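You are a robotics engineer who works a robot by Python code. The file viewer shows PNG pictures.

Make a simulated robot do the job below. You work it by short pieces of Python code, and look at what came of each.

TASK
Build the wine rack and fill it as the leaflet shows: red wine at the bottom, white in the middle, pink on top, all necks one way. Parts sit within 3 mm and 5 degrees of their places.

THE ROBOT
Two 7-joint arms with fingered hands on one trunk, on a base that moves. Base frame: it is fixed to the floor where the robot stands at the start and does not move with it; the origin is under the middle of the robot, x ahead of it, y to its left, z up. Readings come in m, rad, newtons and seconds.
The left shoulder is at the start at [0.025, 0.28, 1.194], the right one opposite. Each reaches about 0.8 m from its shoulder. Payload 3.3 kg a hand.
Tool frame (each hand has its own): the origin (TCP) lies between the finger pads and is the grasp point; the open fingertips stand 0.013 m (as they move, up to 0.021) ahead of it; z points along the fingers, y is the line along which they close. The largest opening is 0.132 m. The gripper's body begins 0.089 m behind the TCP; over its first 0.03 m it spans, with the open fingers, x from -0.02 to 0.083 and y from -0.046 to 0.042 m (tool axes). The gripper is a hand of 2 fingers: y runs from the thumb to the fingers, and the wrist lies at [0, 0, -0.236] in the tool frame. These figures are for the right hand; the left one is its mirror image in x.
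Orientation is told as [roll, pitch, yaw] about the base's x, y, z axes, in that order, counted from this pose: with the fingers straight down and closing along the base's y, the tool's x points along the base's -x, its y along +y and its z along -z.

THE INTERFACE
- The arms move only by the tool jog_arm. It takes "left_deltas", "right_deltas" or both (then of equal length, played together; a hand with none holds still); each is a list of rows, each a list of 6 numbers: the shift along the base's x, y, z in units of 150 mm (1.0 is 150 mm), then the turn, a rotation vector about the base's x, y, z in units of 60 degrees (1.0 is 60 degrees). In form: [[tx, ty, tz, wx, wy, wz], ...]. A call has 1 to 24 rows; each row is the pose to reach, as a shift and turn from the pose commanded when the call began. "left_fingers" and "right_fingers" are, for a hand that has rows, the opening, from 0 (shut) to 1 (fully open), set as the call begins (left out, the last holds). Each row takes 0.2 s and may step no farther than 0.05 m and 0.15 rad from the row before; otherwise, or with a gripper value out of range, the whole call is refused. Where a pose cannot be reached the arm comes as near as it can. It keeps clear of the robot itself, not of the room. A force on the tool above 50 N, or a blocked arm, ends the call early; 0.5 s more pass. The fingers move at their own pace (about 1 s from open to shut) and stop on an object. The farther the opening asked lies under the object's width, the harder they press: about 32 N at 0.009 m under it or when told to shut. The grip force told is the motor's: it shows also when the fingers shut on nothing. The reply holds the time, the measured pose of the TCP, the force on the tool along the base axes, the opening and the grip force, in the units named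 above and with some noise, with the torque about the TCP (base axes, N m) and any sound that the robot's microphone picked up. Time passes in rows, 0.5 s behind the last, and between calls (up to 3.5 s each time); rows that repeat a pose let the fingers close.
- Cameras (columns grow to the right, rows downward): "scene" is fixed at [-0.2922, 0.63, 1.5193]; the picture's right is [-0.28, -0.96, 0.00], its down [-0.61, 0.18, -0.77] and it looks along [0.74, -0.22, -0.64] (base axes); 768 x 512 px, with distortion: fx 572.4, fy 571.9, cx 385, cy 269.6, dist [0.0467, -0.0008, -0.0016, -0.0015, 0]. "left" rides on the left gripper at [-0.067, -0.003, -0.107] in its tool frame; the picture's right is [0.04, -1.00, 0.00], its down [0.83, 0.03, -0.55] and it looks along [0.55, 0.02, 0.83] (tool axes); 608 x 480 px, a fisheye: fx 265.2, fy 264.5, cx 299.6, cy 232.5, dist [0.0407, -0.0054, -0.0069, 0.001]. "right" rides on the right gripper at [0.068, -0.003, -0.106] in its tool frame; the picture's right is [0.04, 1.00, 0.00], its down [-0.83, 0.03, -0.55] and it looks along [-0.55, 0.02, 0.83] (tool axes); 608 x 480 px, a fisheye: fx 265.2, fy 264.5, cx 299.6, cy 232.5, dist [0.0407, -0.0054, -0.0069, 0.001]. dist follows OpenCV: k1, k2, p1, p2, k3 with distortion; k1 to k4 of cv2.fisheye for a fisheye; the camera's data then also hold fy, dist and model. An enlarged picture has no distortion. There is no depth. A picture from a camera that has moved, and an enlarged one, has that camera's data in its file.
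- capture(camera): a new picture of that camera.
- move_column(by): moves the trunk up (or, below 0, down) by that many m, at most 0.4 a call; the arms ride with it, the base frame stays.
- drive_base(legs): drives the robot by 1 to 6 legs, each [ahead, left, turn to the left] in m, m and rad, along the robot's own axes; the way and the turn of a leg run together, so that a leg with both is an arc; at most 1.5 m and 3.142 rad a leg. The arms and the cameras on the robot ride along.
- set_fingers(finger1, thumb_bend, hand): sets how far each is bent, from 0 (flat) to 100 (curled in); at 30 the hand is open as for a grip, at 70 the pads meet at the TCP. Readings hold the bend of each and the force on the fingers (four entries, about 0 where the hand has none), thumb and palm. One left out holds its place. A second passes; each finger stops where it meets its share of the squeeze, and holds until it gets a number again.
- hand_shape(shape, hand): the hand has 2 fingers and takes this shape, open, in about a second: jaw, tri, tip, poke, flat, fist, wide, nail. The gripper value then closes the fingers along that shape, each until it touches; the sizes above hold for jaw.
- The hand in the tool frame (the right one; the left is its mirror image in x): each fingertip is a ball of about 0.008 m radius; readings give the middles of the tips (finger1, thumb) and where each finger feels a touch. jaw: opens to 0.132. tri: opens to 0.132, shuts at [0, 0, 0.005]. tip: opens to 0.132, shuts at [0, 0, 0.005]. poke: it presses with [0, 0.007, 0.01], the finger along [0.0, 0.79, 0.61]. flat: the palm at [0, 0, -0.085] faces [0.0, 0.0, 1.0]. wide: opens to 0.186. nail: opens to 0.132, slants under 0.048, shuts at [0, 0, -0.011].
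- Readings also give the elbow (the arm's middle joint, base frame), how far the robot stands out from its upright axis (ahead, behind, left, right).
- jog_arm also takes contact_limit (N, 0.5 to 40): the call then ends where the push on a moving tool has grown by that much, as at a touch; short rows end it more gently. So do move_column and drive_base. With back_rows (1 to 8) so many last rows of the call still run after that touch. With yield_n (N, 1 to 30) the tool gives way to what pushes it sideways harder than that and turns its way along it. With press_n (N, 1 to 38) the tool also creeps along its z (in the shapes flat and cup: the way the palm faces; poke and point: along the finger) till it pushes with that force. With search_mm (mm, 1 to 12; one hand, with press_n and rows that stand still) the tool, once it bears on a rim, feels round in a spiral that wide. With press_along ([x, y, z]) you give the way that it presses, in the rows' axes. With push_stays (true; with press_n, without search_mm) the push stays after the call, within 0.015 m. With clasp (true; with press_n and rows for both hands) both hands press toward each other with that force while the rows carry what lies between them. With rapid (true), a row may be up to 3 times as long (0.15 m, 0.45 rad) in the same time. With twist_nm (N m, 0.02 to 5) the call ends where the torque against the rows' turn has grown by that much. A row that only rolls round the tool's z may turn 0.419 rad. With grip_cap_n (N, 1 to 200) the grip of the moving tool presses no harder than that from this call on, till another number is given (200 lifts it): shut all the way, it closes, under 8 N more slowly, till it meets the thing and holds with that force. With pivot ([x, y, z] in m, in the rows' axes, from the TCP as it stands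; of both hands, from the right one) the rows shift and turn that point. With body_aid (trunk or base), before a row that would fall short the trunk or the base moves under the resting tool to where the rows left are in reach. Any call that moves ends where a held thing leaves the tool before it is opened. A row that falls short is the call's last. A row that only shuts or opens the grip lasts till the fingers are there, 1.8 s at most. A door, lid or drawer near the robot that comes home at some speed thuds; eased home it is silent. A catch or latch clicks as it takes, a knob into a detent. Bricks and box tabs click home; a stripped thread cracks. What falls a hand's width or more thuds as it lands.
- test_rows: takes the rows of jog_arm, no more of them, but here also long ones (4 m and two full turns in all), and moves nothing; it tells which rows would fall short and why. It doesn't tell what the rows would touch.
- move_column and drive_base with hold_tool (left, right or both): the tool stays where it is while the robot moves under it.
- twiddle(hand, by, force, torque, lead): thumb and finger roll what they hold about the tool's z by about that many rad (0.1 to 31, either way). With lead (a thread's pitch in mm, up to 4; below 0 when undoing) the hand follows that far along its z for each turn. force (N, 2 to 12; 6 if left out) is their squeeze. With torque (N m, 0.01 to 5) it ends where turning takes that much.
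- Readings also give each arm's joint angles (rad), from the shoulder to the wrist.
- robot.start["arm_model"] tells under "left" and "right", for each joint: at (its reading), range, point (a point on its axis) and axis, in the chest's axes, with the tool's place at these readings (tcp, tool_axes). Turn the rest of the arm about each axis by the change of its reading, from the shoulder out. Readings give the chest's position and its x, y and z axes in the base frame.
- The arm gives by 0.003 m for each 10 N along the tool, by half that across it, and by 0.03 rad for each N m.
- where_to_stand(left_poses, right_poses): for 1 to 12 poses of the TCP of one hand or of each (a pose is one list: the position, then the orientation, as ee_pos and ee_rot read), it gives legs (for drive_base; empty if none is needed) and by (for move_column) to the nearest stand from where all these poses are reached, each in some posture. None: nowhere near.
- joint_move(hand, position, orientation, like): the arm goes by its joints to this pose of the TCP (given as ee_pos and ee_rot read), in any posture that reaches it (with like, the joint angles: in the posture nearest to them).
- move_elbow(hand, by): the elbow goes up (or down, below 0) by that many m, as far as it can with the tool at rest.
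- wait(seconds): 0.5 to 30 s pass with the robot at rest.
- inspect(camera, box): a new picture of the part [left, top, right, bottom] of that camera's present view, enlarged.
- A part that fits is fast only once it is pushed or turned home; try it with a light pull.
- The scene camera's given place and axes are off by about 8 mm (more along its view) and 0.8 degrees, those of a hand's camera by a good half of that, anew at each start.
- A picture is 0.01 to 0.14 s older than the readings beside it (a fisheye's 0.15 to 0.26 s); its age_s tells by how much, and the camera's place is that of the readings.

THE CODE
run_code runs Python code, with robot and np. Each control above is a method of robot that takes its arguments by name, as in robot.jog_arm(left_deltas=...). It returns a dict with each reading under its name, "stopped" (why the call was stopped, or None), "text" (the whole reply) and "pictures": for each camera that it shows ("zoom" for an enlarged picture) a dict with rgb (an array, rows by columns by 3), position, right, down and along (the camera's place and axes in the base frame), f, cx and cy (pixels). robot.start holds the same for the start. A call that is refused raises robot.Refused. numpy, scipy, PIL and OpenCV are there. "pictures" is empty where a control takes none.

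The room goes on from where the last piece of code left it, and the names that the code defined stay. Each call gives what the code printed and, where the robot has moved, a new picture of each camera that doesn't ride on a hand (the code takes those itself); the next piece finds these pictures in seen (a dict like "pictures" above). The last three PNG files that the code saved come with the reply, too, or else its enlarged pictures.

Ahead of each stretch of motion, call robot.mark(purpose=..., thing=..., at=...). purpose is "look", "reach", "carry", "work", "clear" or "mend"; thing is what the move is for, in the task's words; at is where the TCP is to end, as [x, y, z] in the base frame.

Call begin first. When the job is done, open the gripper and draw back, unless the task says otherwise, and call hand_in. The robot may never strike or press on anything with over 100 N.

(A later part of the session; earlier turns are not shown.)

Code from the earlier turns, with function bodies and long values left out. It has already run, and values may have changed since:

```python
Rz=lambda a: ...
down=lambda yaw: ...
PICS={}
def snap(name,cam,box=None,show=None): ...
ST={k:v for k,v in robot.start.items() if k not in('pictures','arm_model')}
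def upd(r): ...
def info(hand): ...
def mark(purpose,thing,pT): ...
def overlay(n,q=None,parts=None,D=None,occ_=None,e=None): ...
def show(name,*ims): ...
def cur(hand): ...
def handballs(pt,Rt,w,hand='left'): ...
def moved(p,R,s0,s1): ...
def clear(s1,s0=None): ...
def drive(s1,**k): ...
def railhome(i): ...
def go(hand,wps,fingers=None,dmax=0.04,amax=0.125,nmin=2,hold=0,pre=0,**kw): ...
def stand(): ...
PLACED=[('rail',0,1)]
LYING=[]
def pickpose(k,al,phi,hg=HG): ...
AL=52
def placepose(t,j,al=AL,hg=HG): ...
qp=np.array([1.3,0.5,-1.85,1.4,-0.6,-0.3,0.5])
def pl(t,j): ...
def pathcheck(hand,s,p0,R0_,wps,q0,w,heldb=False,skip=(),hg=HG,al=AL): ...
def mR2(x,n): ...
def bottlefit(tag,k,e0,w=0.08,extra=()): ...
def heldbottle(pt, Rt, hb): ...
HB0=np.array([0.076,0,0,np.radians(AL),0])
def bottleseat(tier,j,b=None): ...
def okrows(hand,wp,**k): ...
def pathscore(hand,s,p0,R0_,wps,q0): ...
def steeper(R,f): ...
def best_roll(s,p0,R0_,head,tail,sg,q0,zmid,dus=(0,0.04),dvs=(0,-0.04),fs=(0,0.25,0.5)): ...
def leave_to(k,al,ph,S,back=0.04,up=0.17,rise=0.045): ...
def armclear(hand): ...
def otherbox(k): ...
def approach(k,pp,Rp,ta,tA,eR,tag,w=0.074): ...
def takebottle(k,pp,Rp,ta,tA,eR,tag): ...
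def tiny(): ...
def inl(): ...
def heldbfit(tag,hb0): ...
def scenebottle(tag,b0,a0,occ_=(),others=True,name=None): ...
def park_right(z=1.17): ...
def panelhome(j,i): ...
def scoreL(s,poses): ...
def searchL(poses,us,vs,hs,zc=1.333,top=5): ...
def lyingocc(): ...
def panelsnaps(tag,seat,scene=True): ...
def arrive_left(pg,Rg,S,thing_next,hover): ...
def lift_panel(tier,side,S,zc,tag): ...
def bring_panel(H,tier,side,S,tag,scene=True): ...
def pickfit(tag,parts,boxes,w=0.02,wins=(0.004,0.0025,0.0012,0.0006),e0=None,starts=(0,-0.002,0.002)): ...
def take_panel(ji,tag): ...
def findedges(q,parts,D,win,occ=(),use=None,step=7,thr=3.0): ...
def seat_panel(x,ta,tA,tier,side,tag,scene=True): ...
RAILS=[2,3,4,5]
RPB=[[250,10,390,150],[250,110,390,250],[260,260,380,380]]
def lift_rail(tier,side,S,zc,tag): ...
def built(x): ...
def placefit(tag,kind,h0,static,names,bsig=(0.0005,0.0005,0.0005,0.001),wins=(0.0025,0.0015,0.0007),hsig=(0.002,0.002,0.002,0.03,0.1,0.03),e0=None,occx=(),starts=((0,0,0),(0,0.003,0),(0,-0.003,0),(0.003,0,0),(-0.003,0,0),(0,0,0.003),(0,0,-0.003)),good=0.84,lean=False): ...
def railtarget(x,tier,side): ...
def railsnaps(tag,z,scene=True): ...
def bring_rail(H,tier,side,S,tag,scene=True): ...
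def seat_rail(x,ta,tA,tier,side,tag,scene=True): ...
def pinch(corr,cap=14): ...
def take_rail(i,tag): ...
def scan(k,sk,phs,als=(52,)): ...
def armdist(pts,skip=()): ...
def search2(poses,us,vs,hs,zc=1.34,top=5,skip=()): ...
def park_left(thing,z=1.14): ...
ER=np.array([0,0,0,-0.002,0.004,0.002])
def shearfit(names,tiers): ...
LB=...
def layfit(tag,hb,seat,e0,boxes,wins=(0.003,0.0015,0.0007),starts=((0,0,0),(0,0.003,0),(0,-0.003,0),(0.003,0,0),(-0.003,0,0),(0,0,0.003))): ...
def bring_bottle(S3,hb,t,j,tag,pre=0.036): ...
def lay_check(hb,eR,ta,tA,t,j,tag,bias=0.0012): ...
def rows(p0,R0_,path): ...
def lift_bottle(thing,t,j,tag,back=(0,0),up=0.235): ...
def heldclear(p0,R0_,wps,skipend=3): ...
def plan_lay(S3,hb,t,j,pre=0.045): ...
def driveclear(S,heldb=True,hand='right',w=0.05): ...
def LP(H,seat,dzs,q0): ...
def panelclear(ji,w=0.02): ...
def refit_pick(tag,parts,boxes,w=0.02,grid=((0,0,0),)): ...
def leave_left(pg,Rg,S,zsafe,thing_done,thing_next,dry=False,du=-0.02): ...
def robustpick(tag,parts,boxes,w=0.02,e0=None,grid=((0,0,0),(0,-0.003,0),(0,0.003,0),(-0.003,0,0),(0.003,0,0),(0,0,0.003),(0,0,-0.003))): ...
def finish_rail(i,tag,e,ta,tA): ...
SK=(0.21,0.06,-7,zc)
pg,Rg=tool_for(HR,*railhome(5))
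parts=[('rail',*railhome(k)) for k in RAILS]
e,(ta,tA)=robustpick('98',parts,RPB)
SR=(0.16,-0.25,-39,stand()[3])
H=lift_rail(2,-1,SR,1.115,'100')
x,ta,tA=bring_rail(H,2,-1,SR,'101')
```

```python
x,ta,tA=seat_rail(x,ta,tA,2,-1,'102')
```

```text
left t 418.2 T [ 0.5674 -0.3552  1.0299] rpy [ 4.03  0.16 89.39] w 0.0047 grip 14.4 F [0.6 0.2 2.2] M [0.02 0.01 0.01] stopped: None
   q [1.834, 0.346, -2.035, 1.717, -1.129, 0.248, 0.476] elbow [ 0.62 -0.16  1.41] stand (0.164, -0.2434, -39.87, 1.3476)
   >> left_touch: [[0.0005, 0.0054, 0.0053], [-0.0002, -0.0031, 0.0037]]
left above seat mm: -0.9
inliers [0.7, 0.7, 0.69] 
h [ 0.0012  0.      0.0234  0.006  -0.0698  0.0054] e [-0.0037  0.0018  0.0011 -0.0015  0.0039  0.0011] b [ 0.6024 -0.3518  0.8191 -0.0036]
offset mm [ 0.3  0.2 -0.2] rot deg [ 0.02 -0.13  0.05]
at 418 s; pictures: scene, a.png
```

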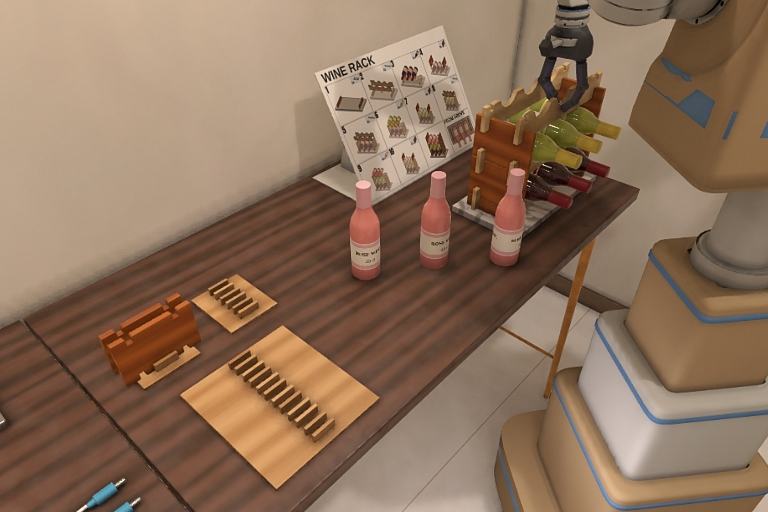

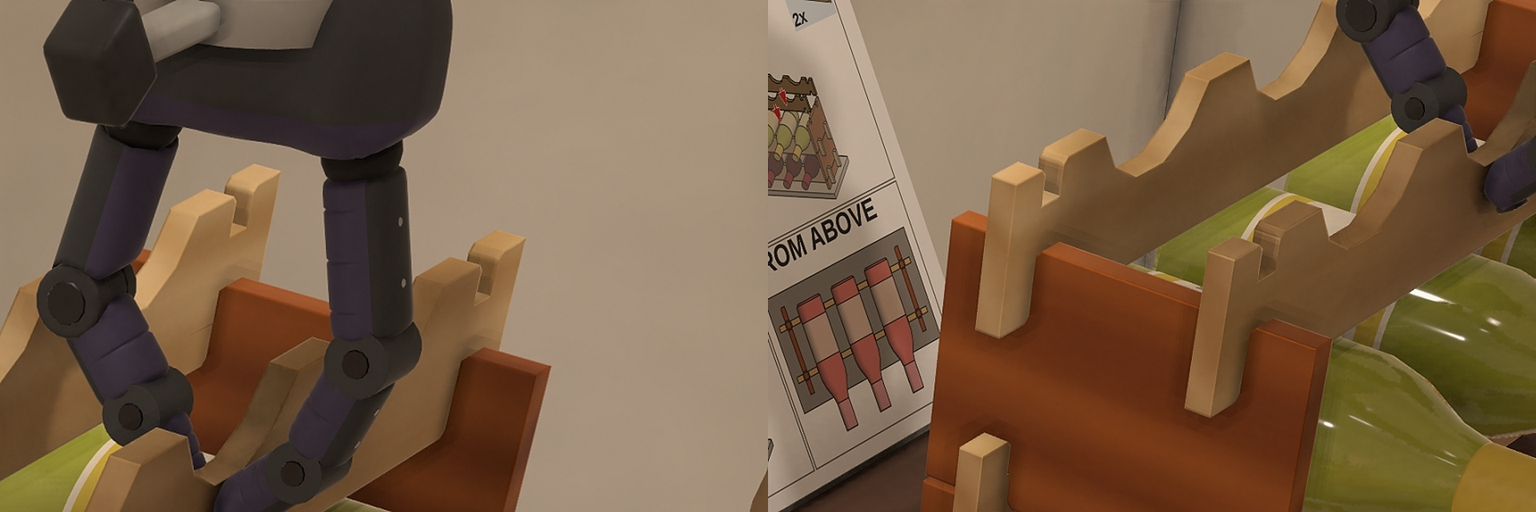

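```python
PLACED.append(('rail',2,-1))
scan('pink3',(),range(-50,21,10)); scan('pink2',('pink3',),range(-40,31,10)); scan('pink1',('pink3','pink2'),range(-40,31,10))
def pk2(k,ph,up=0.32): p,R=pickpose(k,AL,ph); return [(p,R,qp),(p+[0,0,up],R,qp)]
for zc_ in (1.348,1.40):
    print('zc',zc_)
    print('pink3',search2(pk2('pink3',-20),np.arange(-0.02,0.19,0.05),np.arange(0.1,0.36,0.05),range(-50,-9,10),zc=zc_,skip=('pink3',),top=5))
    print('pink2',search2(pk2('pink2',-5),np.arange(0.03,0.24,0.05),np.arange(0.12,0.36,0.05),range(-40,1,10),zc=zc_,skip=('pink3','pink2'),top=5))
    print('pink1',search2(pk2('pink1',10),np.arange(0.08,0.25,0.04),np.arange(0.12,0.36,0.05),range(-30,11,10),zc=zc_,skip=('pink3','pink2','pink1'),top=5))
    print('lay',search2(pl(2,0),np.arange(0.0,0.13,0.03),np.arange(-0.26,-0.1,0.04),range(-20,6,5),zc=zc_,top=5))
tiny()
```

```text
pink3 52 -50:0.052 pink2 | -40:0.057 pink2 | -30:0.059 marble | -20:0.053 panel4 | -10:0.047 panel4 | 0:0.042 panel4 | 10:0.039 panel4 | 20:0.036 panel4
pink2 52 -40:0.048 pink1 | -30:0.053 pink1 | -20:0.055 pink1 | -10:0.059 pink1 | 0:0.064 pink1 | 10:0.066 table | 20:0.066 table | 30:0.066 table
pink1 52 -40:0.066 table | -30:0.066 table | -20:0.066 table | -10:0.066 table | 0:0.066 table | 10:0.066 table | 20:0.066 table | 30:0.066 table
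zc 1.348
pink3 [(0.38, 0.18000000000000002, 0.3500000000000001, -50, 0.16), (0.36, 0.13000000000000003, 0.3500000000000001, -40, 0.16), (0.35, 0.18000000000000002, 0.30000000000000004, -50, 0.16), (0.33, 0.18000000000000002, 0.3500000000000001, -40, 0.16), (0.33, 0.08, 0.3500000000000001, -30, 0.16)]
pink2 [(0.37, 0.23, 0.31999999999999995, -40, 0.152), (0.35, 0.18000000000000002, 0.31999999999999995, -40, 0.152), (0.34, 0.18000000000000002, 0.31999999999999995, -30, 0.152), (0.33, 0.23, 0.26999999999999996, -40, 0.152), (0.33, 0.13, 0.31999999999999995, -30, 0.152)]
pink1 [(0.39, 0.24, 0.31999999999999995, -30, 0.173), (0.39, 0.15999999999999998, 0.31999999999999995, -20, 0.185), (0.36, 0.19999999999999998, 0.31999999999999995, -20, 0.167), (0.36, 0.12, 0.31999999999999995, -10, 0.18), (0.35, 0.24, 0.26999999999999996, -30, 0.162)]
lay [(0.54, 0.0, -0.13999999999999999, -10, 0.166), (0.52, 0.03, -0.13999999999999999, -15, 0.166), (0.52, 0.0, -0.13999999999999999, -15, 0.166), (0.51, 0.06, -0.13999999999999999, -20, 0.166), (0.47, 0.03, -0.13999999999999999, -20, 0.166)]
zc 1.4
pink3 [(0.4, 0.18000000000000002, 0.3500000000000001, -40, 0.16), (0.36, 0.13000000000000003, 0.3500000000000001, -30, 0.16), (0.35, 0.18000000000000002, 0.25000000000000006, -50, 0.16), (0.34, 0.18000000000000002, 0.30000000000000004, -40, 0.16), (0.32, 0.18000000000000002, 0.3500000000000001, -30, 0.16)]
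pink2 [(0.42, 0.23, 0.31999999999999995, -40, 0.152), (0.39, 0.18000000000000002, 0.31999999999999995, -30, 0.152), (0.37, 0.23, 0.26999999999999996, -40, 0.152), (0.37, 0.13, 0.31999999999999995, -20, 0.152), (0.35, 0.23, 0.31999999999999995, -30, 0.152)]
pink1 [(0.41, 0.19999999999999998, 0.31999999999999995, -20, 0.182), (0.39, 0.15999999999999998, 0.31999999999999995, -10, 0.177), (0.37, 0.24, 0.31999999999999995, -20, 0.166), (0.37, 0.24, 0.31999999999999995, -30, 0.188), (0.37, 0.19999999999999998, 0.26999999999999996, -20, 0.175)]
lay [(0.51, 0.03, -0.18, -10, 0.166), (0.49, 0.06, -0.18, -15, 0.166), (0.49, 0.0, -0.18, -5, 0.166), (0.49, 0.0, -0.18, -10, 0.166), (0.46, 0.0, -0.22, -5, 0.166)]
at 418 s; pictures: none, as the robot has not moved
```

```python
p,R=cur('left'); s=stand(); park=np.array([s[0],s[1],0])+Rz(s[2])@[0.33,0.28,1.14]
wp=[(p+[0,0,0.035],None),(p+[0.005,0,0.08],None),(park,down(s[2]+105))]
pathcheck('left',s,p+[0,0,0.028],R,wp,ST['left_joint angles'],0.02)
park_left('rail',1.14)
pp,Rp=pickpose('pink3',AL,-8)
mark('reach','pink wine bottle',pp)
upd(robot.move_column(by=0.055)); info('left'); info('right')
zc=stand()[3]
print('pink3',search2(pk2('pink3',-8),np.arange(0.02,0.15,0.03),np.arange(0.1,0.26,0.03),range(-35,-9,5),zc=zc,skip=('pink3',),top=12))
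nm=railsnaps('103',1.0,True); nm=[n for n in nm if n[0]=='S']
snap('S103_f','scene',[450,50,630,230]); shearfit(nm+['S103_f'],[1,2]); show('a.png',overlay('S103_f'))
```

```text
err 0.000 mg 0.27 j2max 0.68 q [ 2.33  0.68 -2.16  2.16 -1.2   0.41  0.08] {'hand': (0.016, 'rail11', 0), 'arm': (0.202, 'rail11', 0), 'held': (9,)}
left t 420.9 T [ 0.5972 -0.2384  1.1394] rpy [ 0.08  0.4  65.37] w 0.0204 grip 0.1 F [ 0.5 -0.1  0.2] M [-0.01  0.05  0.01] stopped: None
   q [2.278, 0.714, -2.122, 2.152, -1.229, 0.398, 0.058] elbow [ 0.61 -0.03  1.49] stand (0.164, -0.2434, -39.87, 1.3471)
left t 422.1 T [ 0.5984 -0.2392  1.1929] rpy [-0.05  0.11 65.35] w 0.0204 grip 0.0 F [-0.2  0.3  0. ] M [ 0.02  0.02 -0.03] stopped: None
   q [2.075, 0.764, -1.827, 2.126, -1.461, 0.353, 0.031] elbow [ 0.63 -0.03  1.51] stand (0.1639, -0.2433, -39.87, 1.4035)
right t 422.1 T [ 0.3502 -0.708   1.2223] rpy [ -0.1  -28.11 -19.58] w 0.0588 grip 0.1 F [ 0.2 -0.2 -0.6] M [-0.02  0.   -0.01] stopped: None
   q [1.794, 0.799, -1.433, 2.101, -1.466, -0.122, 0.956] elbow [ 0.04 -0.76  1.46] stand (0.1639, -0.2433, -39.87, 1.4035)
pink3 [(0.41, 0.11000000000000001, 0.25, -35, 0.148), (0.39, 0.14, 0.25, -35, 0.148), (0.38, 0.11000000000000001, 0.25, -30, 0.148), (0.38, 0.11000000000000001, 0.22, -35, 0.148), (0.37, 0.08, 0.25, -25, 0.148), (0.37, 0.08, 0.25, -30, 0.148), (0.37, 0.08, 0.22, -30, 0.148), (0.36, 0.14, 0.22, -35, 0.148), (0.36, 0.05, 0.25, -20, 0.148), (0.36, 0.05, 0.22, -25, 0.148), (0.35, 0.14, 0.25, -30, 0.148), (0.35, 0.11000000000000001, 0.19, -35, 0.148)]
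S103_r 350/359 0.65 | S103_l 531/532 0.57 | S103_f 603/615 0.53
{'d1': array([-0.8,  0.4,  0.4]), 'd2': array([-1.3,  0.3,  0. ])} {'d1': array([0.1, 0.2, 0.2]), 'd2': array([0.1, 0.1, 0.1])}
at 422 s; pictures: scene, a.png
```

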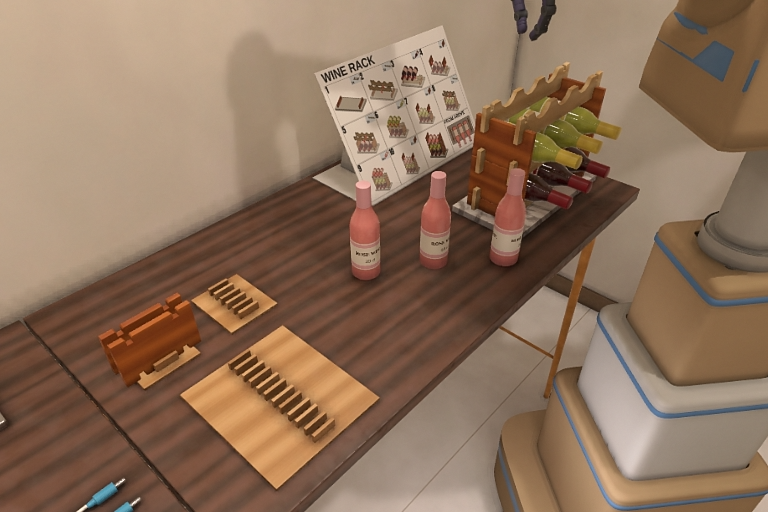

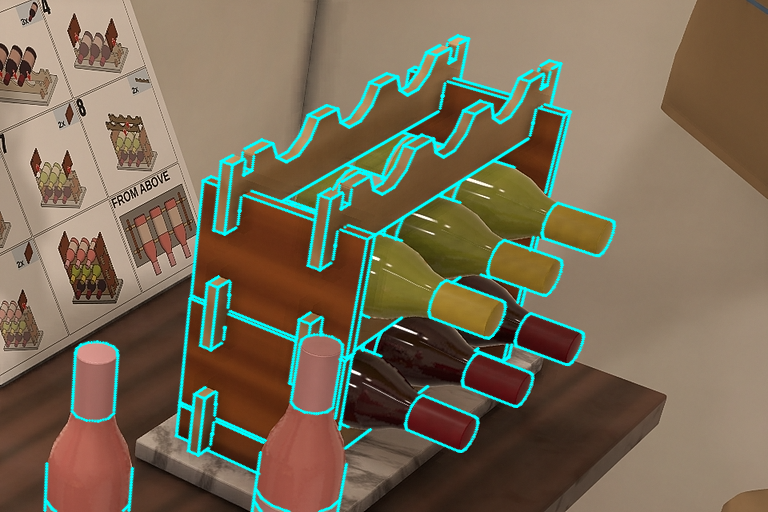

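```python
PH=-8; S2=(0.07,0.21,-26,zc); pp,Rp=pickpose('pink3',AL,PH); hd=np.array([np.cos(np.radians(PH)),np.sin(np.radians(PH)),0])
print(driveclear(S2,False,'right',0.06),driveclear(S2,False,'left',0.02))
p1,R1=moved(*cur('right'),stand(),S2); wp=[(pp-hd*0.04+[0,0,0.18],Rp)]
q=pathcheck('right',S2,p1,R1,wp,ST['right_joint angles'],0.07)
q=pathcheck('right',S2,wp[0][0],Rp,[(pp+[0,0,0.08],None),(pp,None),(pp+[0,0,0.3],None)],q,0.074,skip=('pink3',))
mark('reach','pink wine bottle',pp); drive(S2)
okrows('right',wp); go('right',wp,fingers=0.07/0.132,dmax=0.035)
eR,ta,tA=bottlefit('104','pink3',ER,w=0.07); print(inl(),(pp-ta)*1000)
show('a.png',overlay('R104_1'),overlay('R104_2'))
```

```text
(0.234, 'rail11') (0.127, 'rail11')
err 0.000 mg 0.15 j2max 0.78 q [ 1.49  0.43 -1.82  1.76 -0.86 -0.68  0.82] {'hand': (0.066, 'pink3', 6), 'arm': (0.245, 'pink3', 6), 'held': (9,)}
err 0.000 mg 0.14 j2max 0.42 q [ 1.57  0.37 -1.41  1.63 -1.29 -0.54  0.82] {'hand': (0.046, 'panel9', 18), 'arm': (0.148, 'lying1+1', 8), 'held': (9,)}
leg clearance 0.141, column to table edge 0.113
drove to (0.069, 0.2112, -26.12, 1.403) t 425.3 None
right t 427.9 T [ 0.4685 -0.1155  1.0614] rpy [ -0.2  -37.86  -7.54] w 0.0692 grip 0.0 F [0.2 0.1 0.1] M [-0.    0.04  0.01] stopped: None
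   q [1.466, 0.41, -1.794, 1.751, -0.89, -0.684, 0.822] elbow [ 0.17 -0.26  1.37] stand (0.0691, 0.2107, -26.12, 1.4004)
R104_1 324/324 0.52 | R104_2 224/227 0.93
e [-0.0027  0.0001 -0.0021 -0.0022  0.0028  0.0031] bottle moved [-0.0005 -0.0006]
0.6460980036297641 [  42.6914  -12.0488 -183.2741]
at 428 s; pictures: scene, a.png
```

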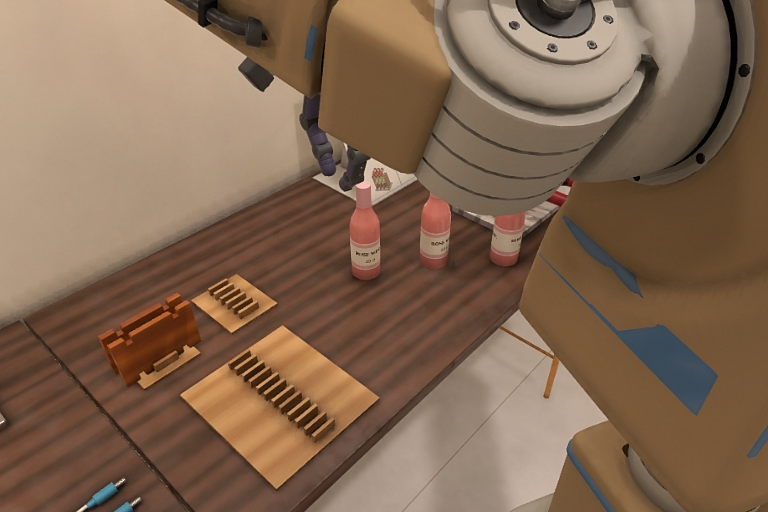

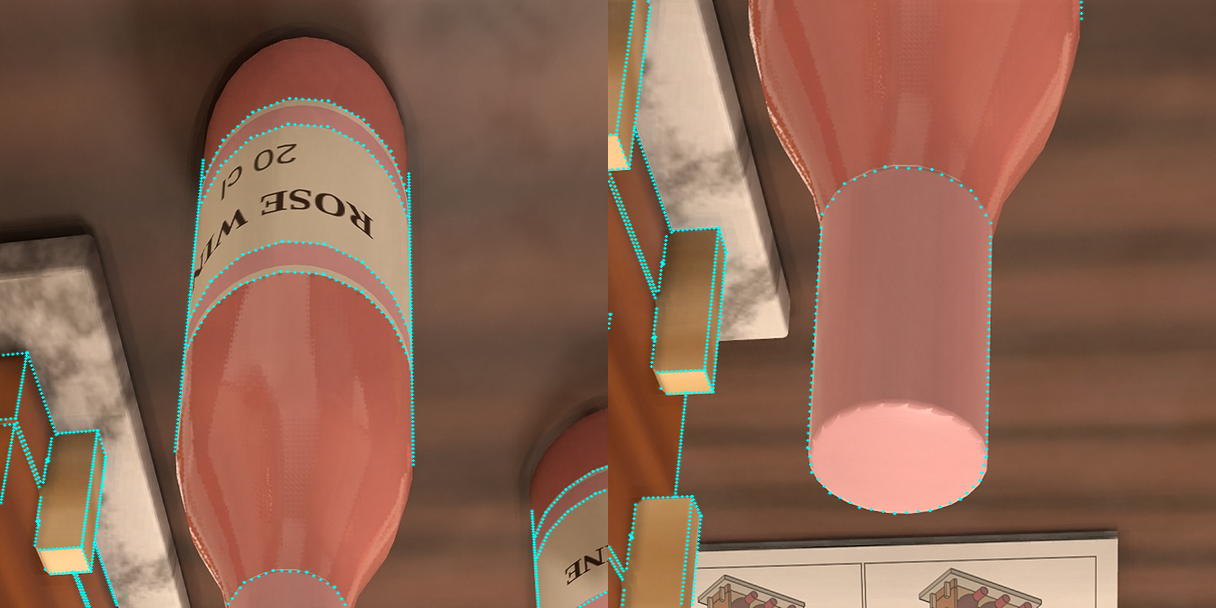

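```python
eR,ta,tA=approach('pink3',pp,Rp,ta,tA,eR,'105')
eR=takebottle('pink3',pp,Rp,ta,tA,eR,'106')
snap('R106_0','right',show='a.png')
```

```text
right t 429.7 T [ 0.5095 -0.1288  0.9227] rpy [ -0.05 -38.09  -8.18] w 0.0735 grip 0.1 F [-0.1 -0.4 -0.8] M [ 0.01  0.01 -0.03] stopped: None
   q [1.178, 0.223, -1.967, 1.15, -0.368, -0.515, 0.424] elbow [ 0.18 -0.2   1.28] stand (0.0691, 0.2107, -26.12, 1.4021)
R105_1 332/352 0.57 | R105_2 168/174 0.71
e [ 0.001   0.006  -0.003  -0.0009  0.004   0.0073] bottle moved [ 0.0003 -0.0003]
off mm [  1.5   0.3 -48.1] arm (0.115, 'pink3')
right t 431.7 T [ 0.5097 -0.1247  0.8762] rpy [  0.5  -38.31  -7.96] w 0.0735 grip 0.0 F [-0.2  0.4  0.1] M [0.01 0.02 0.01] stopped: None
   q [1.058, 0.131, -2.004, 0.897, -0.241, -0.401, 0.346] elbow [ 0.18 -0.17  1.25] stand (0.0691, 0.2107, -26.12, 1.4021)
R106_1 264/271 0.44 | R106_2 70/70 2.25
e [ 0.0024  0.0043 -0.0042  0.0007  0.0014  0.0034] bottle moved [ 0.0001 -0.0001]
off mm [-0.6 -0.9  2.2] [0.1, 0.0, 0.0, 0.0, 0.1, 0.1]
right t 433.4 T [ 0.5107 -0.1292  0.8777] rpy [  0.57 -38.38  -8.2 ] w 0.0479 grip 31.7 F [ 0.4 -1.1  0. ] M [-0.02 -0.01  0.02] stopped: None
   q [1.058, 0.131, -2.004, 0.895, -0.241, -0.401, 0.346] elbow [ 0.18 -0.17  1.25] stand (0.0691, 0.2107, -26.12, 1.402)
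   >> right_touch: [[0.0012, 0.0276, 0.0056], [0.0005, -0.027, 0.004]]
   fingers [30.4, 0.1, 0.1, 0.0, 31.4, 0.1] [[-0.0001, 0.0317, 0.0048], [-0.0003, -0.0309, 0.0046]]
at 433 s; pictures: scene, a.png
```

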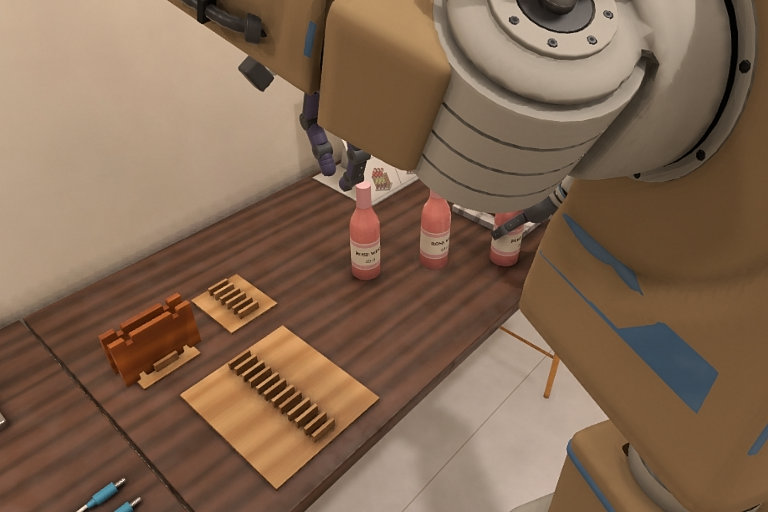

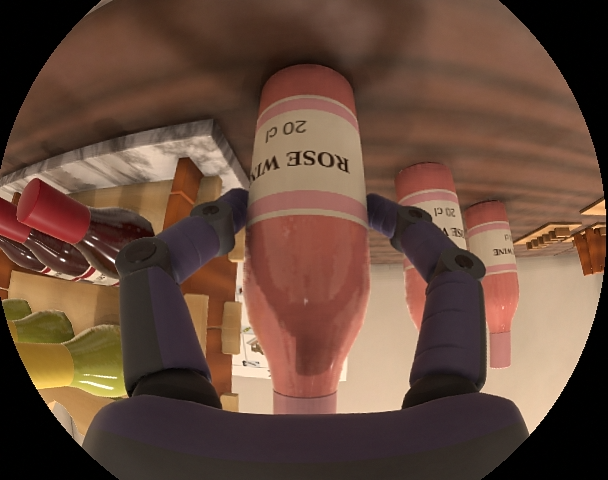

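```python
def lift_bottle(thing,t,j,tag,back=(0,0),up=0.235):
    mark('carry',thing,placepose(t,j)[0]); p,R=cur('right')
    wp=[(p+[0,0,0.1],None),(p+[0,0,0.19],None),(p+[back[0],back[1],up],None)]
    okrows('right',wp); go('right',wp,dmax=0.03); return heldbfit(tag,HB0)
hb=lift_bottle('pink wine bottle',2,-1,'107',up=0.295)
zc=stand()[3]
print(search2(pl(2,-1),np.arange(0.02,0.13,0.02),np.arange(-0.32,-0.16,0.03),range(-20,1,5),zc=zc,top=8))
S3=(0.06,-0.25,-13,zc); print(clear(S3),driveclear(S3),driveclear(S3,False,'left',0.02)); wp,pq2=plan_lay(S3,hb,2,-1,0.036); print(LB)
tiny()
```

```text
right t 436.2 T [ 0.5117 -0.1267  1.171 ] rpy [  0.72 -38.3   -8.15] w 0.0478 grip 32.3 F [-0.6 -0.2 -4.3] M [-0.    0.01  0.03] stopped: None
   q [1.669, 0.367, -1.635, 1.632, -1.11, -0.443, 0.86] elbow [ 0.18 -0.25  1.43] stand (0.0691, 0.2107, -26.12, 1.4013)
   >> right_touch: [[-0.0002, 0.0281, 0.0052], [0.0, -0.0263, 0.004]]
in hand (inliers 0.92): height 0.0730 off 0.0016 0.0012 angle 51.98 side 0.58
[(0.5, 0.02, -0.26000000000000006, -10, 0.166), (0.49, 0.06, -0.26000000000000006, -15, 0.166), (0.48, 0.04, -0.26000000000000006, -10, 0.166), (0.46, 0.02, -0.26000000000000006, -5, 0.166), (0.45, 0.1, -0.2300000000000001, -20, 0.166), (0.45, 0.08, -0.2300000000000001, -15, 0.166), (0.45, 0.08, -0.2300000000000001, -20, 0.166), (0.45, 0.06, -0.2300000000000001, -10, 0.166)]
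leg clearance 0.191, column to table edge 0.215 (0.024, 'rail11') (0.212, 'rail11')
roll [(np.float64(0.36), 0, 0, 0), (np.float64(0.36), 0.25, 0, 0), (np.float64(0.36), 0, 0, -0.04)]
[ 0.5676 -0.4781  1.171 ] zmid 1.2180981666455033 held clearance 0.027554570428143216
err 0.000 mg 0.37 j2max 0.37 q [ 1.59  0.16 -1.99  1.6  -0.74 -0.85 -2.11] {'hand': (0.038, 'rail11', 26), 'arm': (0.19, 'rail11', 26), 'held': (0.016, 'rail10', 26)}
{-1: ([90, 140, 250, 300], [345, 140, 445, 320], [30, 150, 130, 290]), 0: ([100, 140, 250, 300], [350, 130, 520, 320]), 1: ([150, 140, 260, 320], [350, 130, 500, 300], [460, 130, 570, 300])}
at 436 s; pictures: scene
```

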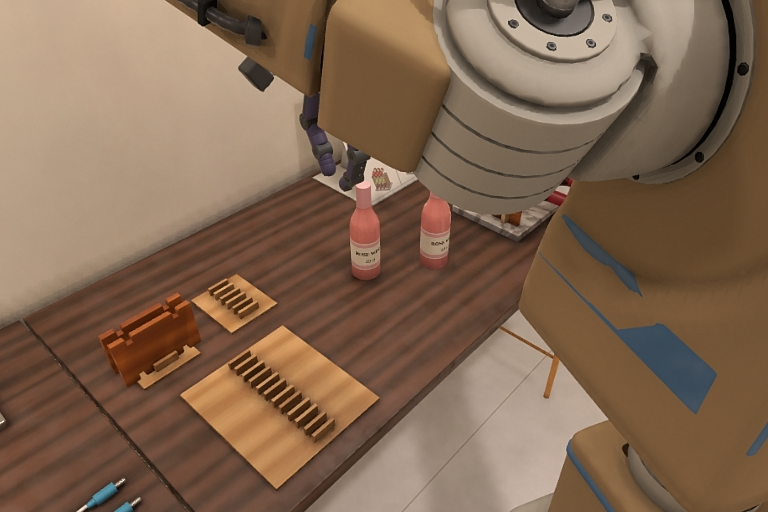

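```python
hb,eR,ta,tA=bring_bottle(S3,hb,2,-1,'108')
```

```text
leg clearance 0.191, column to table edge 0.215
drove to (0.0605, -0.2463, -13.4, 1.4022) t 439.4 None
roll [(np.float64(0.35), 0, 0, 0), (np.float64(0.36), 0.25, 0, 0), (np.float64(0.36), 0, 0, -0.04)]
[ 0.5648 -0.4789  1.1711] zmid 1.2180981666455033 held clearance 0.027633380483232668
err 0.000 mg 0.37 j2max 0.37 q [ 1.59  0.17 -1.99  1.6  -0.72 -0.85 -2.13] {'hand': (0.038, 'rail11', 26), 'arm': (0.19, 'rail11', 26), 'held': (0.016, 'rail10', 26)}
right t 445.6 T [ 0.5838 -0.4286  1.0994] rpy [  0.21  51.96 179.41] w 0.0478 grip 31.4 F [ 0.4  0.  -4.2] M [-0.02  0.01  0.03] stopped: None
   q [1.728, 0.042, -2.217, 1.599, -0.665, -0.74, -1.906] elbow [ 0.3  -0.58  1.43] stand (0.0605, -0.2461, -13.4, 1.399)
   >> right_touch: [[-0.0002, 0.0277, 0.0045], [0.0002, -0.0258, 0.005]]
in hand (inliers 0.94): height 0.0729 off 0.0014 0.0013 angle 51.01 side 0.55
inliers [0.6, 0.71, 0.68, 0.69, 0.69, 0.71] e [-0.0017  0.0023  0.0014  0.0014  0.0043  0.0068] offset mm [  0.1  -5.3 -44. ] axis deg [ 0.    0.82 -0.02]
scene sees it off by mm [-3.   0.1 -6.4] inliers 0.86
at 446 s; pictures: scene, a.png
```

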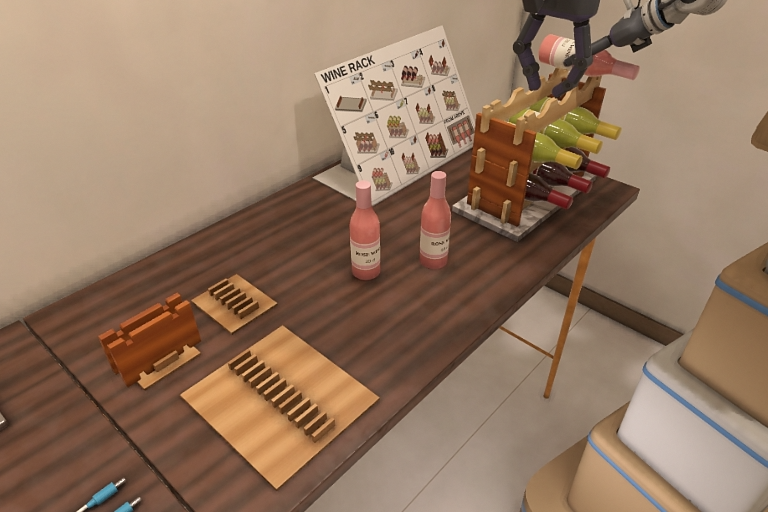

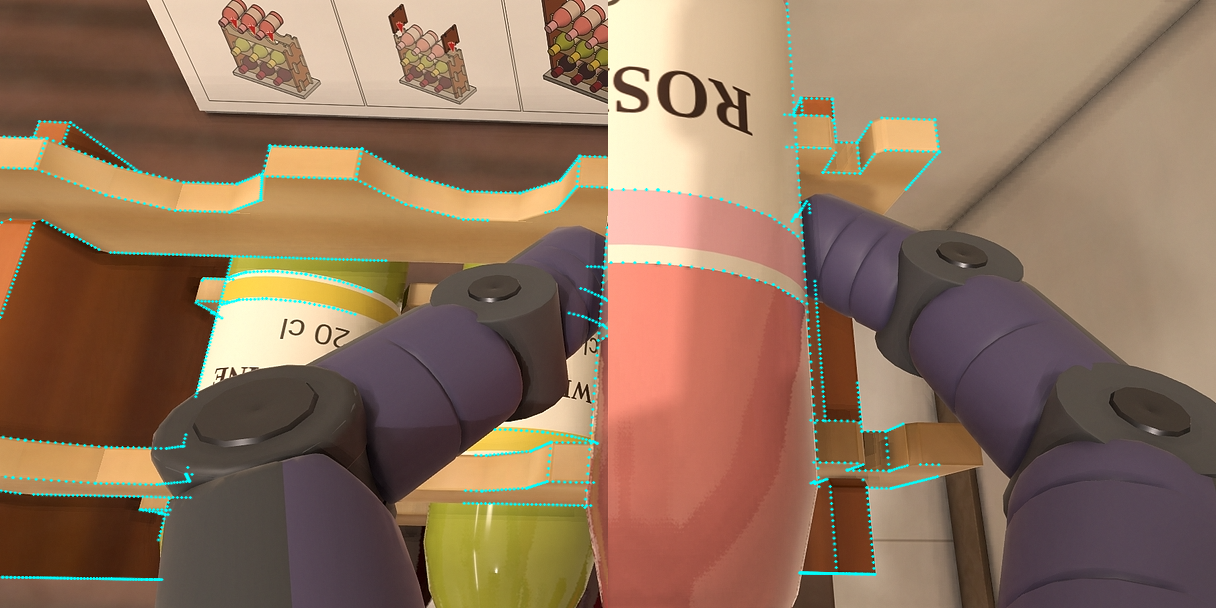

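```python
hb=heldbfit('109',hb); eR,ta,tA=layfit('109',hb,bottleseat(2,-1),ER,LB[-1]); print(ta,cur('right')[0])
show('a.png',overlay('R109_r1'),overlay('R109_r2'),overlay('R109_r3'))
scenebottle('109',*heldbottle(ta,tA,hb),handballs(ta,tA,0.05)+handballs(*cur('left'),0.02)); show('b.png',overlay('S109_b'))
```

```text
in hand (inliers 0.94): height 0.0729 off 0.0014 0.0012 angle 51.01 side 0.55
inliers [0.62, 0.71, 0.68, 0.69, 0.69, 0.71] e [-0.0018  0.0023  0.0014  0.0014  0.0043  0.0068] offset mm [  0.1  -5.4 -44. ] axis deg [ 0.    0.81 -0.03]
[ 0.585  -0.4244  1.1061] [ 0.5838 -0.4286  1.0994]
scene sees it off by mm [-3.   0.  -6.5] inliers 0.86
at 446 s; pictures: a.png, b.png
```

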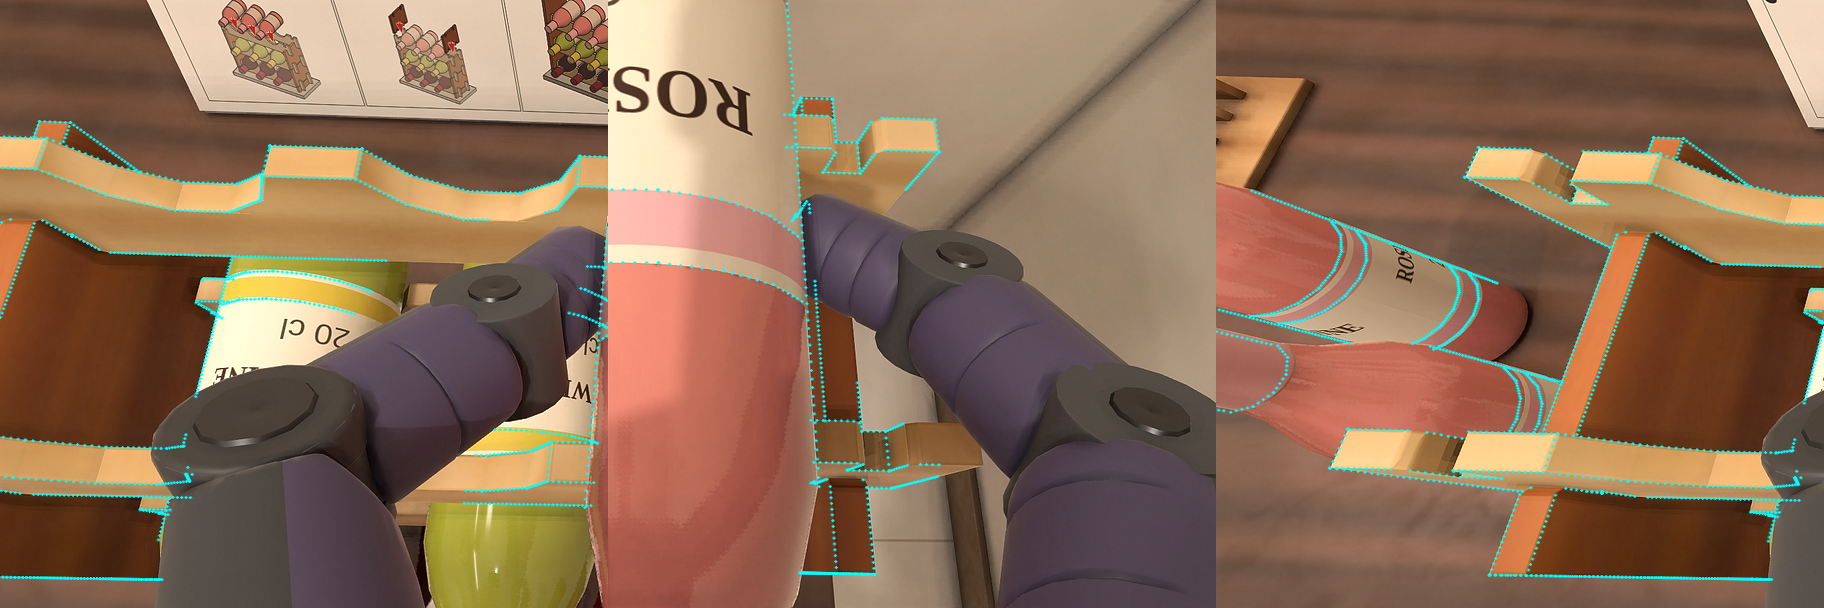

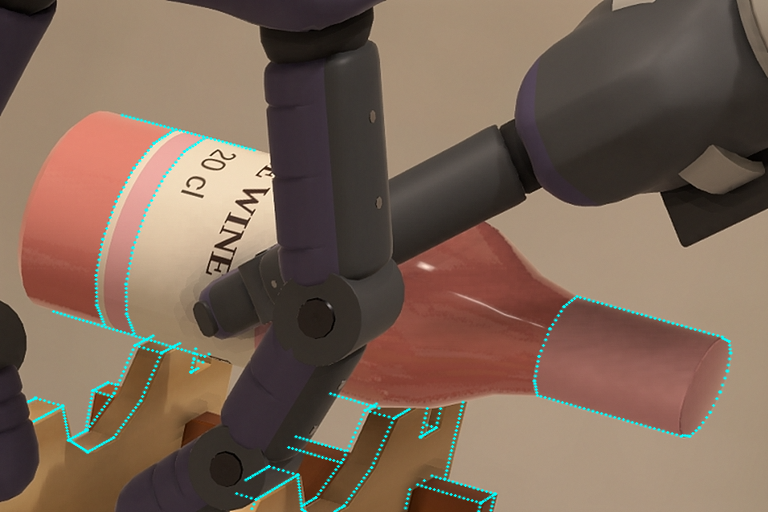

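```python
hb=heldbfit('110',hb); nms=[n for n in PICS if n.startswith('R110')]; print(nms); show('a.png',*[overlay(n) for n in nms])
print(heldbottle(ta,tA,hb),bottleseat(2,-1))
p=PICS['S109_b']; print({k:v for k,v in p.items() if k!='rgb'})
snap('R110_z','right',show='b.png')
```

```text
in hand (inliers 0.94): height 0.0730 off 0.0014 0.0012 angle 51.01 side 0.56
['R110_1', 'R110_2', 'R110_3']
(array([ 0.6615, -0.4258,  1.1057]), array([-0.9999,  0.002 , -0.0143])) (array([ 0.6616, -0.4313,  1.0609]), array([-1.    ,  0.0025,  0.    ]))
{'position': array([-0.2922,  0.63  ,  1.5193]), 'right': array([-0.2835, -0.959 ,  0.    ]), 'down': array([-0.6122,  0.181 , -0.7697]), 'along': array([ 0.7381, -0.2182, -0.6384]), 'f': 4096.5, 'cx': -1069.5, 'cy': 1775.5, 'age_s': 0.071, 'cam': 'scene', 'sm': array([[[ 58.699 ,  51.0515,  42.8772],
        [ 58.8613,  53.177 ,  45.4459],
        [ 59.5969,  54.0383,  47.0042],
        ...,
        [199.7735, 189.1507, 175.7863],
        [199.9322, 189.5277, 176.2583],
        [199.6475, 189.469 , 176.4882]],

       [[ 56.5079,  48.842 ,  40.2737],
        [ 56.8152,  50.7848,  42.6419],
        [ 57.7364,  52.0655,  44.6382],
        ...,
        [199.865 , 189.3863, 175.9572],
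        [199.9927, 189.5568, 175.9925],
        [199.836 , 189.4404, 175.9992]],

       [[ 54.5059,  45.6323,  36.953 ],
        [ 54.9221,  47.65  ,  39.2855],
        [ 55.8277,  49.2729,  41.655 ],
        ...,
        [199.5962, 189.2541, 175.8893],
        [199.7789, 189.4001, 175.6547],
        [199.825 , 189.3522, 175.4856]],

       ...,

       [[202.8903, 177.5953, 142.2255],
        [202.5762, 177.3218, 141.6727],
        [202.2533, 176.6538, 140.8867],
        ...,
        [204.3321, 190.8148, 175.0397],
        [204.3217, 190.7732, 175.0934],
        [204.3984, 190.9216, 174.9981]],

       [[202.2891, 176.7623, 141.3018],
        [201.7601, 176.2811, 140.6845],
        [201.3894, 175.6709, 140.0128],
        ...,
        [204.4587, 190.906 , 174.9191],
        [204.3696, 190.8934, 175.1036],
        [204.403 , 191.1651, 175.1383]],

       [[202.0518, 176.3931, 140.9014],
        [201.3523, 175.6403, 140.0891],
        [200.8441, 174.9997, 139.4513],
        ...,
        [204.9495, 191.4035, 175.126 ],
        [204.6132, 191.1891, 175.2177],
        [204.6259, 191.514 , 175.2548]]], shape=(512, 768, 3), dtype=float32)}
at 446 s; pictures: a.png, b.png
```

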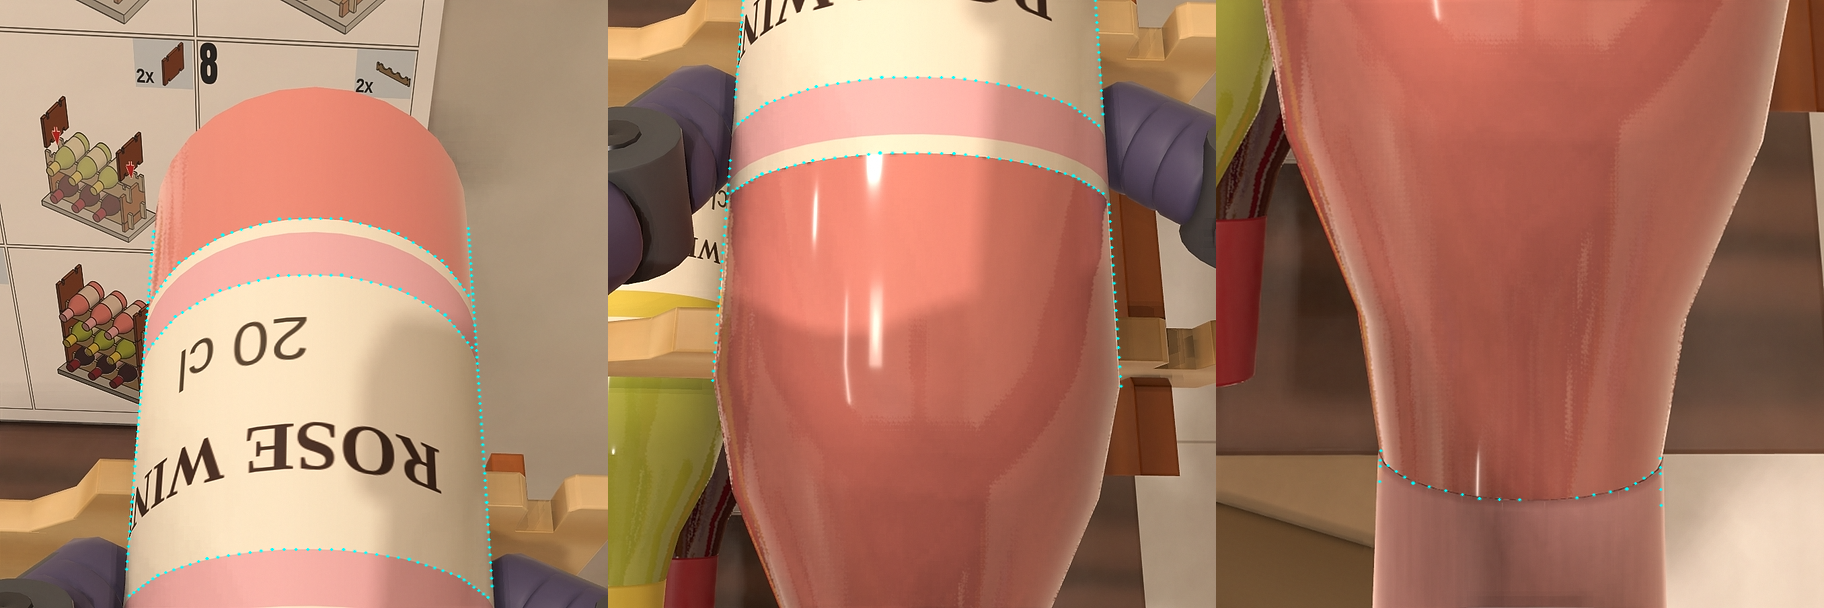

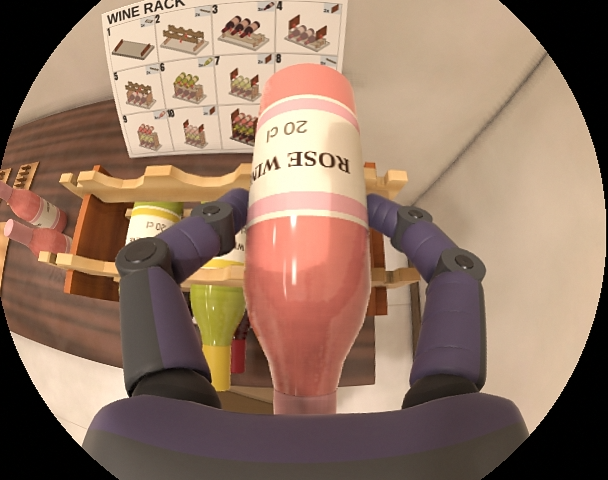

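```python
print(PICS['R110_1']['age_s'],PICS['R110_1']['position'],PICS['R108_1']['position'])
upd(robot.wait(seconds=0.5)); info('right')
hb=heldbfit('111',hb); eR,ta,tA=layfit('111',hb,bottleseat(2,-1),ER,LB[-1]); print(ta,cur('right')[0],PICS['R111_1']['position'])
scenebottle('111',*heldbottle(ta,tA,hb),handballs(ta,tA,0.05)+handballs(*cur('left'),0.02)); show('b.png',overlay('S111_b'))
```

```text
0.222 [ 0.6825 -0.0932  1.2183] [ 0.6825 -0.0932  1.2183]
right t 446.1 T [ 0.5838 -0.4285  1.0996] rpy [  0.1   51.91 179.34] w 0.0478 grip 32.0 F [-1.  -0.7 -4.6] M [ 0.01 -0.01  0.  ] stopped: None
   q [1.728, 0.044, -2.217, 1.6, -0.665, -0.738, -1.906] elbow [ 0.29 -0.58  1.43] stand (0.0605, -0.2461, -13.4, 1.399)
   >> right_touch: [[0.0003, 0.0291, 0.0044], [0.0002, -0.0254, 0.0037]]
in hand (inliers 0.96): height 0.0729 off 0.0014 0.0012 angle 50.96 side 0.54
inliers [0.68, 0.7, 0.67, 0.67, 0.67, 0.68] e [-0.0028  0.003   0.0009  0.0001  0.0048  0.001 ] offset mm [  1.6  -5.8 -38.3] axis deg [0.   0.78 0.  ]
[ 0.5835 -0.424   1.1004] [ 0.5838 -0.4285  1.0996] [ 0.6826 -0.0932  1.2185]
scene sees it off by mm [-1.3 -0.1 -0.5] inliers 0.83
at 446 s; pictures: scene, b.png
```

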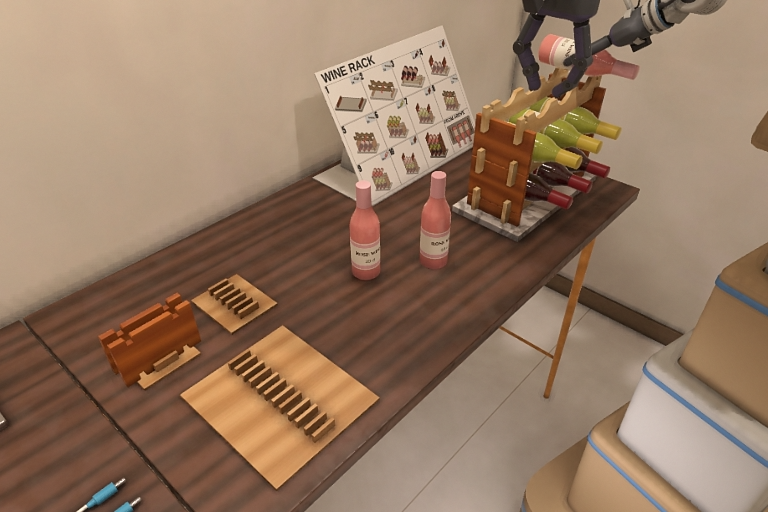

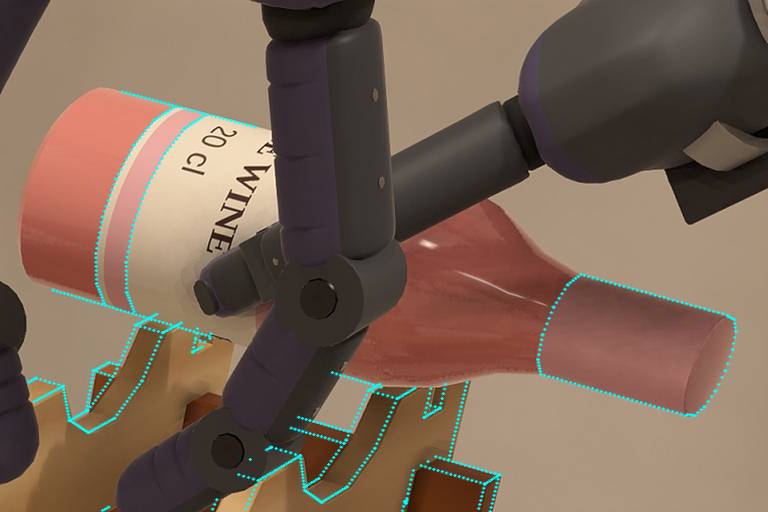

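```python
hb,eR,ta,tA=lay_check(hb,eR,ta,tA,2,-1,'112',bias=0.0008)
```

```text
right t 448.9 T [ 0.5862 -0.4325  1.0613] rpy [ -0.27  51.25 179.14] w 0.0478 grip 32.0 F [ 0.4 -0.1 -1.6] M [ 0.02  0.02 -0.01] stopped: stopped in row 10 (right hand): the force on the tool changed by as much as was asked; the commanded pose now lies on the row's line, as far along as the tool got
   q [1.581, 0.089, -2.18, 1.513, -0.56, -0.778, -2.094] elbow [ 0.29 -0.59  1.39] stand (0.0605, -0.2461, -13.4, 1.4013)
   >> right_touch: [[0.0004, 0.0277, 0.0046], [-0.0001, -0.0254, 0.0045]]
left above seat mm: -0.2 [31.3, 0.0, 0.1, 0.0, 31.1, 0.0]
in hand (inliers 0.98): height 0.0729 off 0.0016 0.0012 angle 51.04 side 0.55
inliers [0.7, 0.71, 0.71] e [-0.0026  0.0032 -0.0015 -0.0003  0.0032  0.0008] offset mm [-0.4 -0.1  0.3] axis deg [0.   0.03 0.04]
scene sees it off by mm [-0.8 -0.  -0.9] inliers 0.81
at 449 s; pictures: scene, a.png
```

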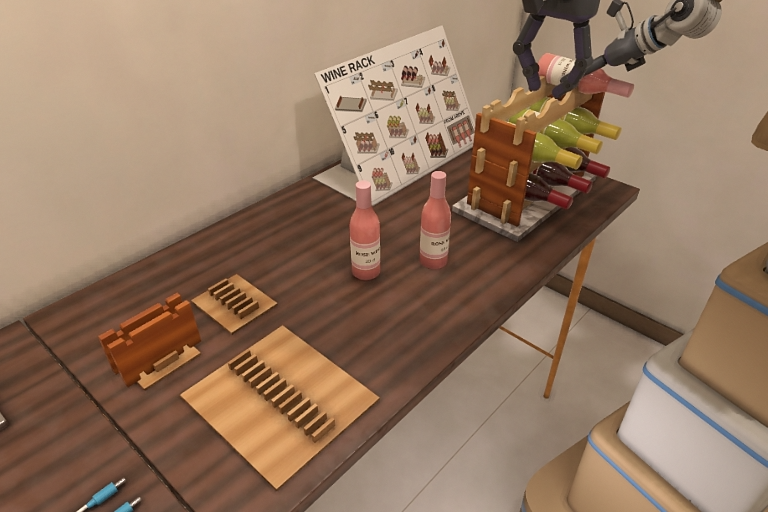

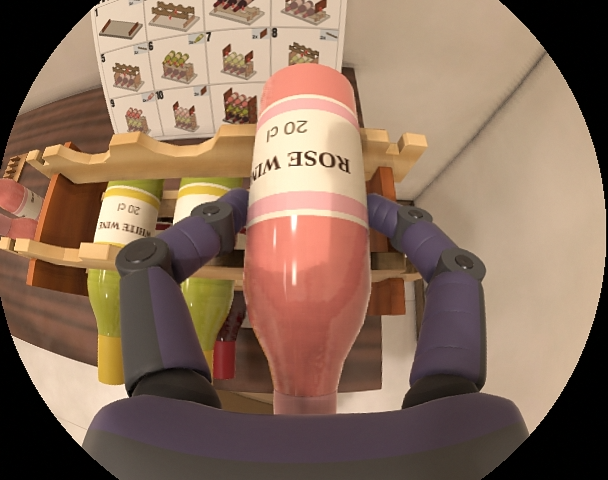

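```python
LYING.append((2,-1)); zc=stand()[3]
PH=3
print(search2(pk2('pink2',PH),np.arange(0.06,0.2,0.03),np.arange(0.18,0.32,0.03),range(-25,-4,5),zc=zc,skip=('pink2',),top=10))
S2=(0.12,0.26,-18,zc)
pp,Rp,wp=leave_to('pink2',AL,PH,S2,up=0.28); okrows('right',wp); print([w[0] for w in wp]); tiny()
```

```text
[(0.42, 0.18, 0.3, -25, 0.134), (0.42, 0.15, 0.3, -25, 0.134), (0.41, 0.15, 0.3, -20, 0.134), (0.41, 0.15, 0.27, -25, 0.134), (0.4, 0.12, 0.3, -15, 0.134), (0.4, 0.12, 0.27, -20, 0.134), (0.39, 0.18, 0.27, -25, 0.134), (0.39, 0.15, 0.24, -25, 0.134), (0.39, 0.09, 0.3, -10, 0.134), (0.39, 0.06, 0.3, -5, 0.134)]
roll [(np.float64(0.24), 0, 0, 0), (np.float64(0.26), 0, 0, -0.04), (np.float64(0.27), 0.25, 0, -0.04)]
err 0.000 mg 0.34 j2max 0.50 q [ 1.74  0.5  -1.74  1.86 -1.05 -0.45  0.91] {'hand': (0.022, 'lying2-1', 0), 'arm': (0.133, 'lying2-1', 0), 'held': (9,)}
err 0.000 mg 0.37 j2max 0.50 q [ 1.29  0.43 -1.29  1.55 -1.09 -0.67  0.44] {'hand': (0.066, 'pink1', 9), 'arm': (0.134, 'rail11', 11), 'held': (9,)}
leg clearance 0.143, column to table edge 0.171 [ 0.5277 -0.4955  1.1612]
[array([ 0.5862, -0.4325,  1.1063]), array([ 0.5569, -0.464 ,  1.1563]), array([ 0.5277, -0.4955,  1.1612])]
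at 449 s; pictures: scene
```

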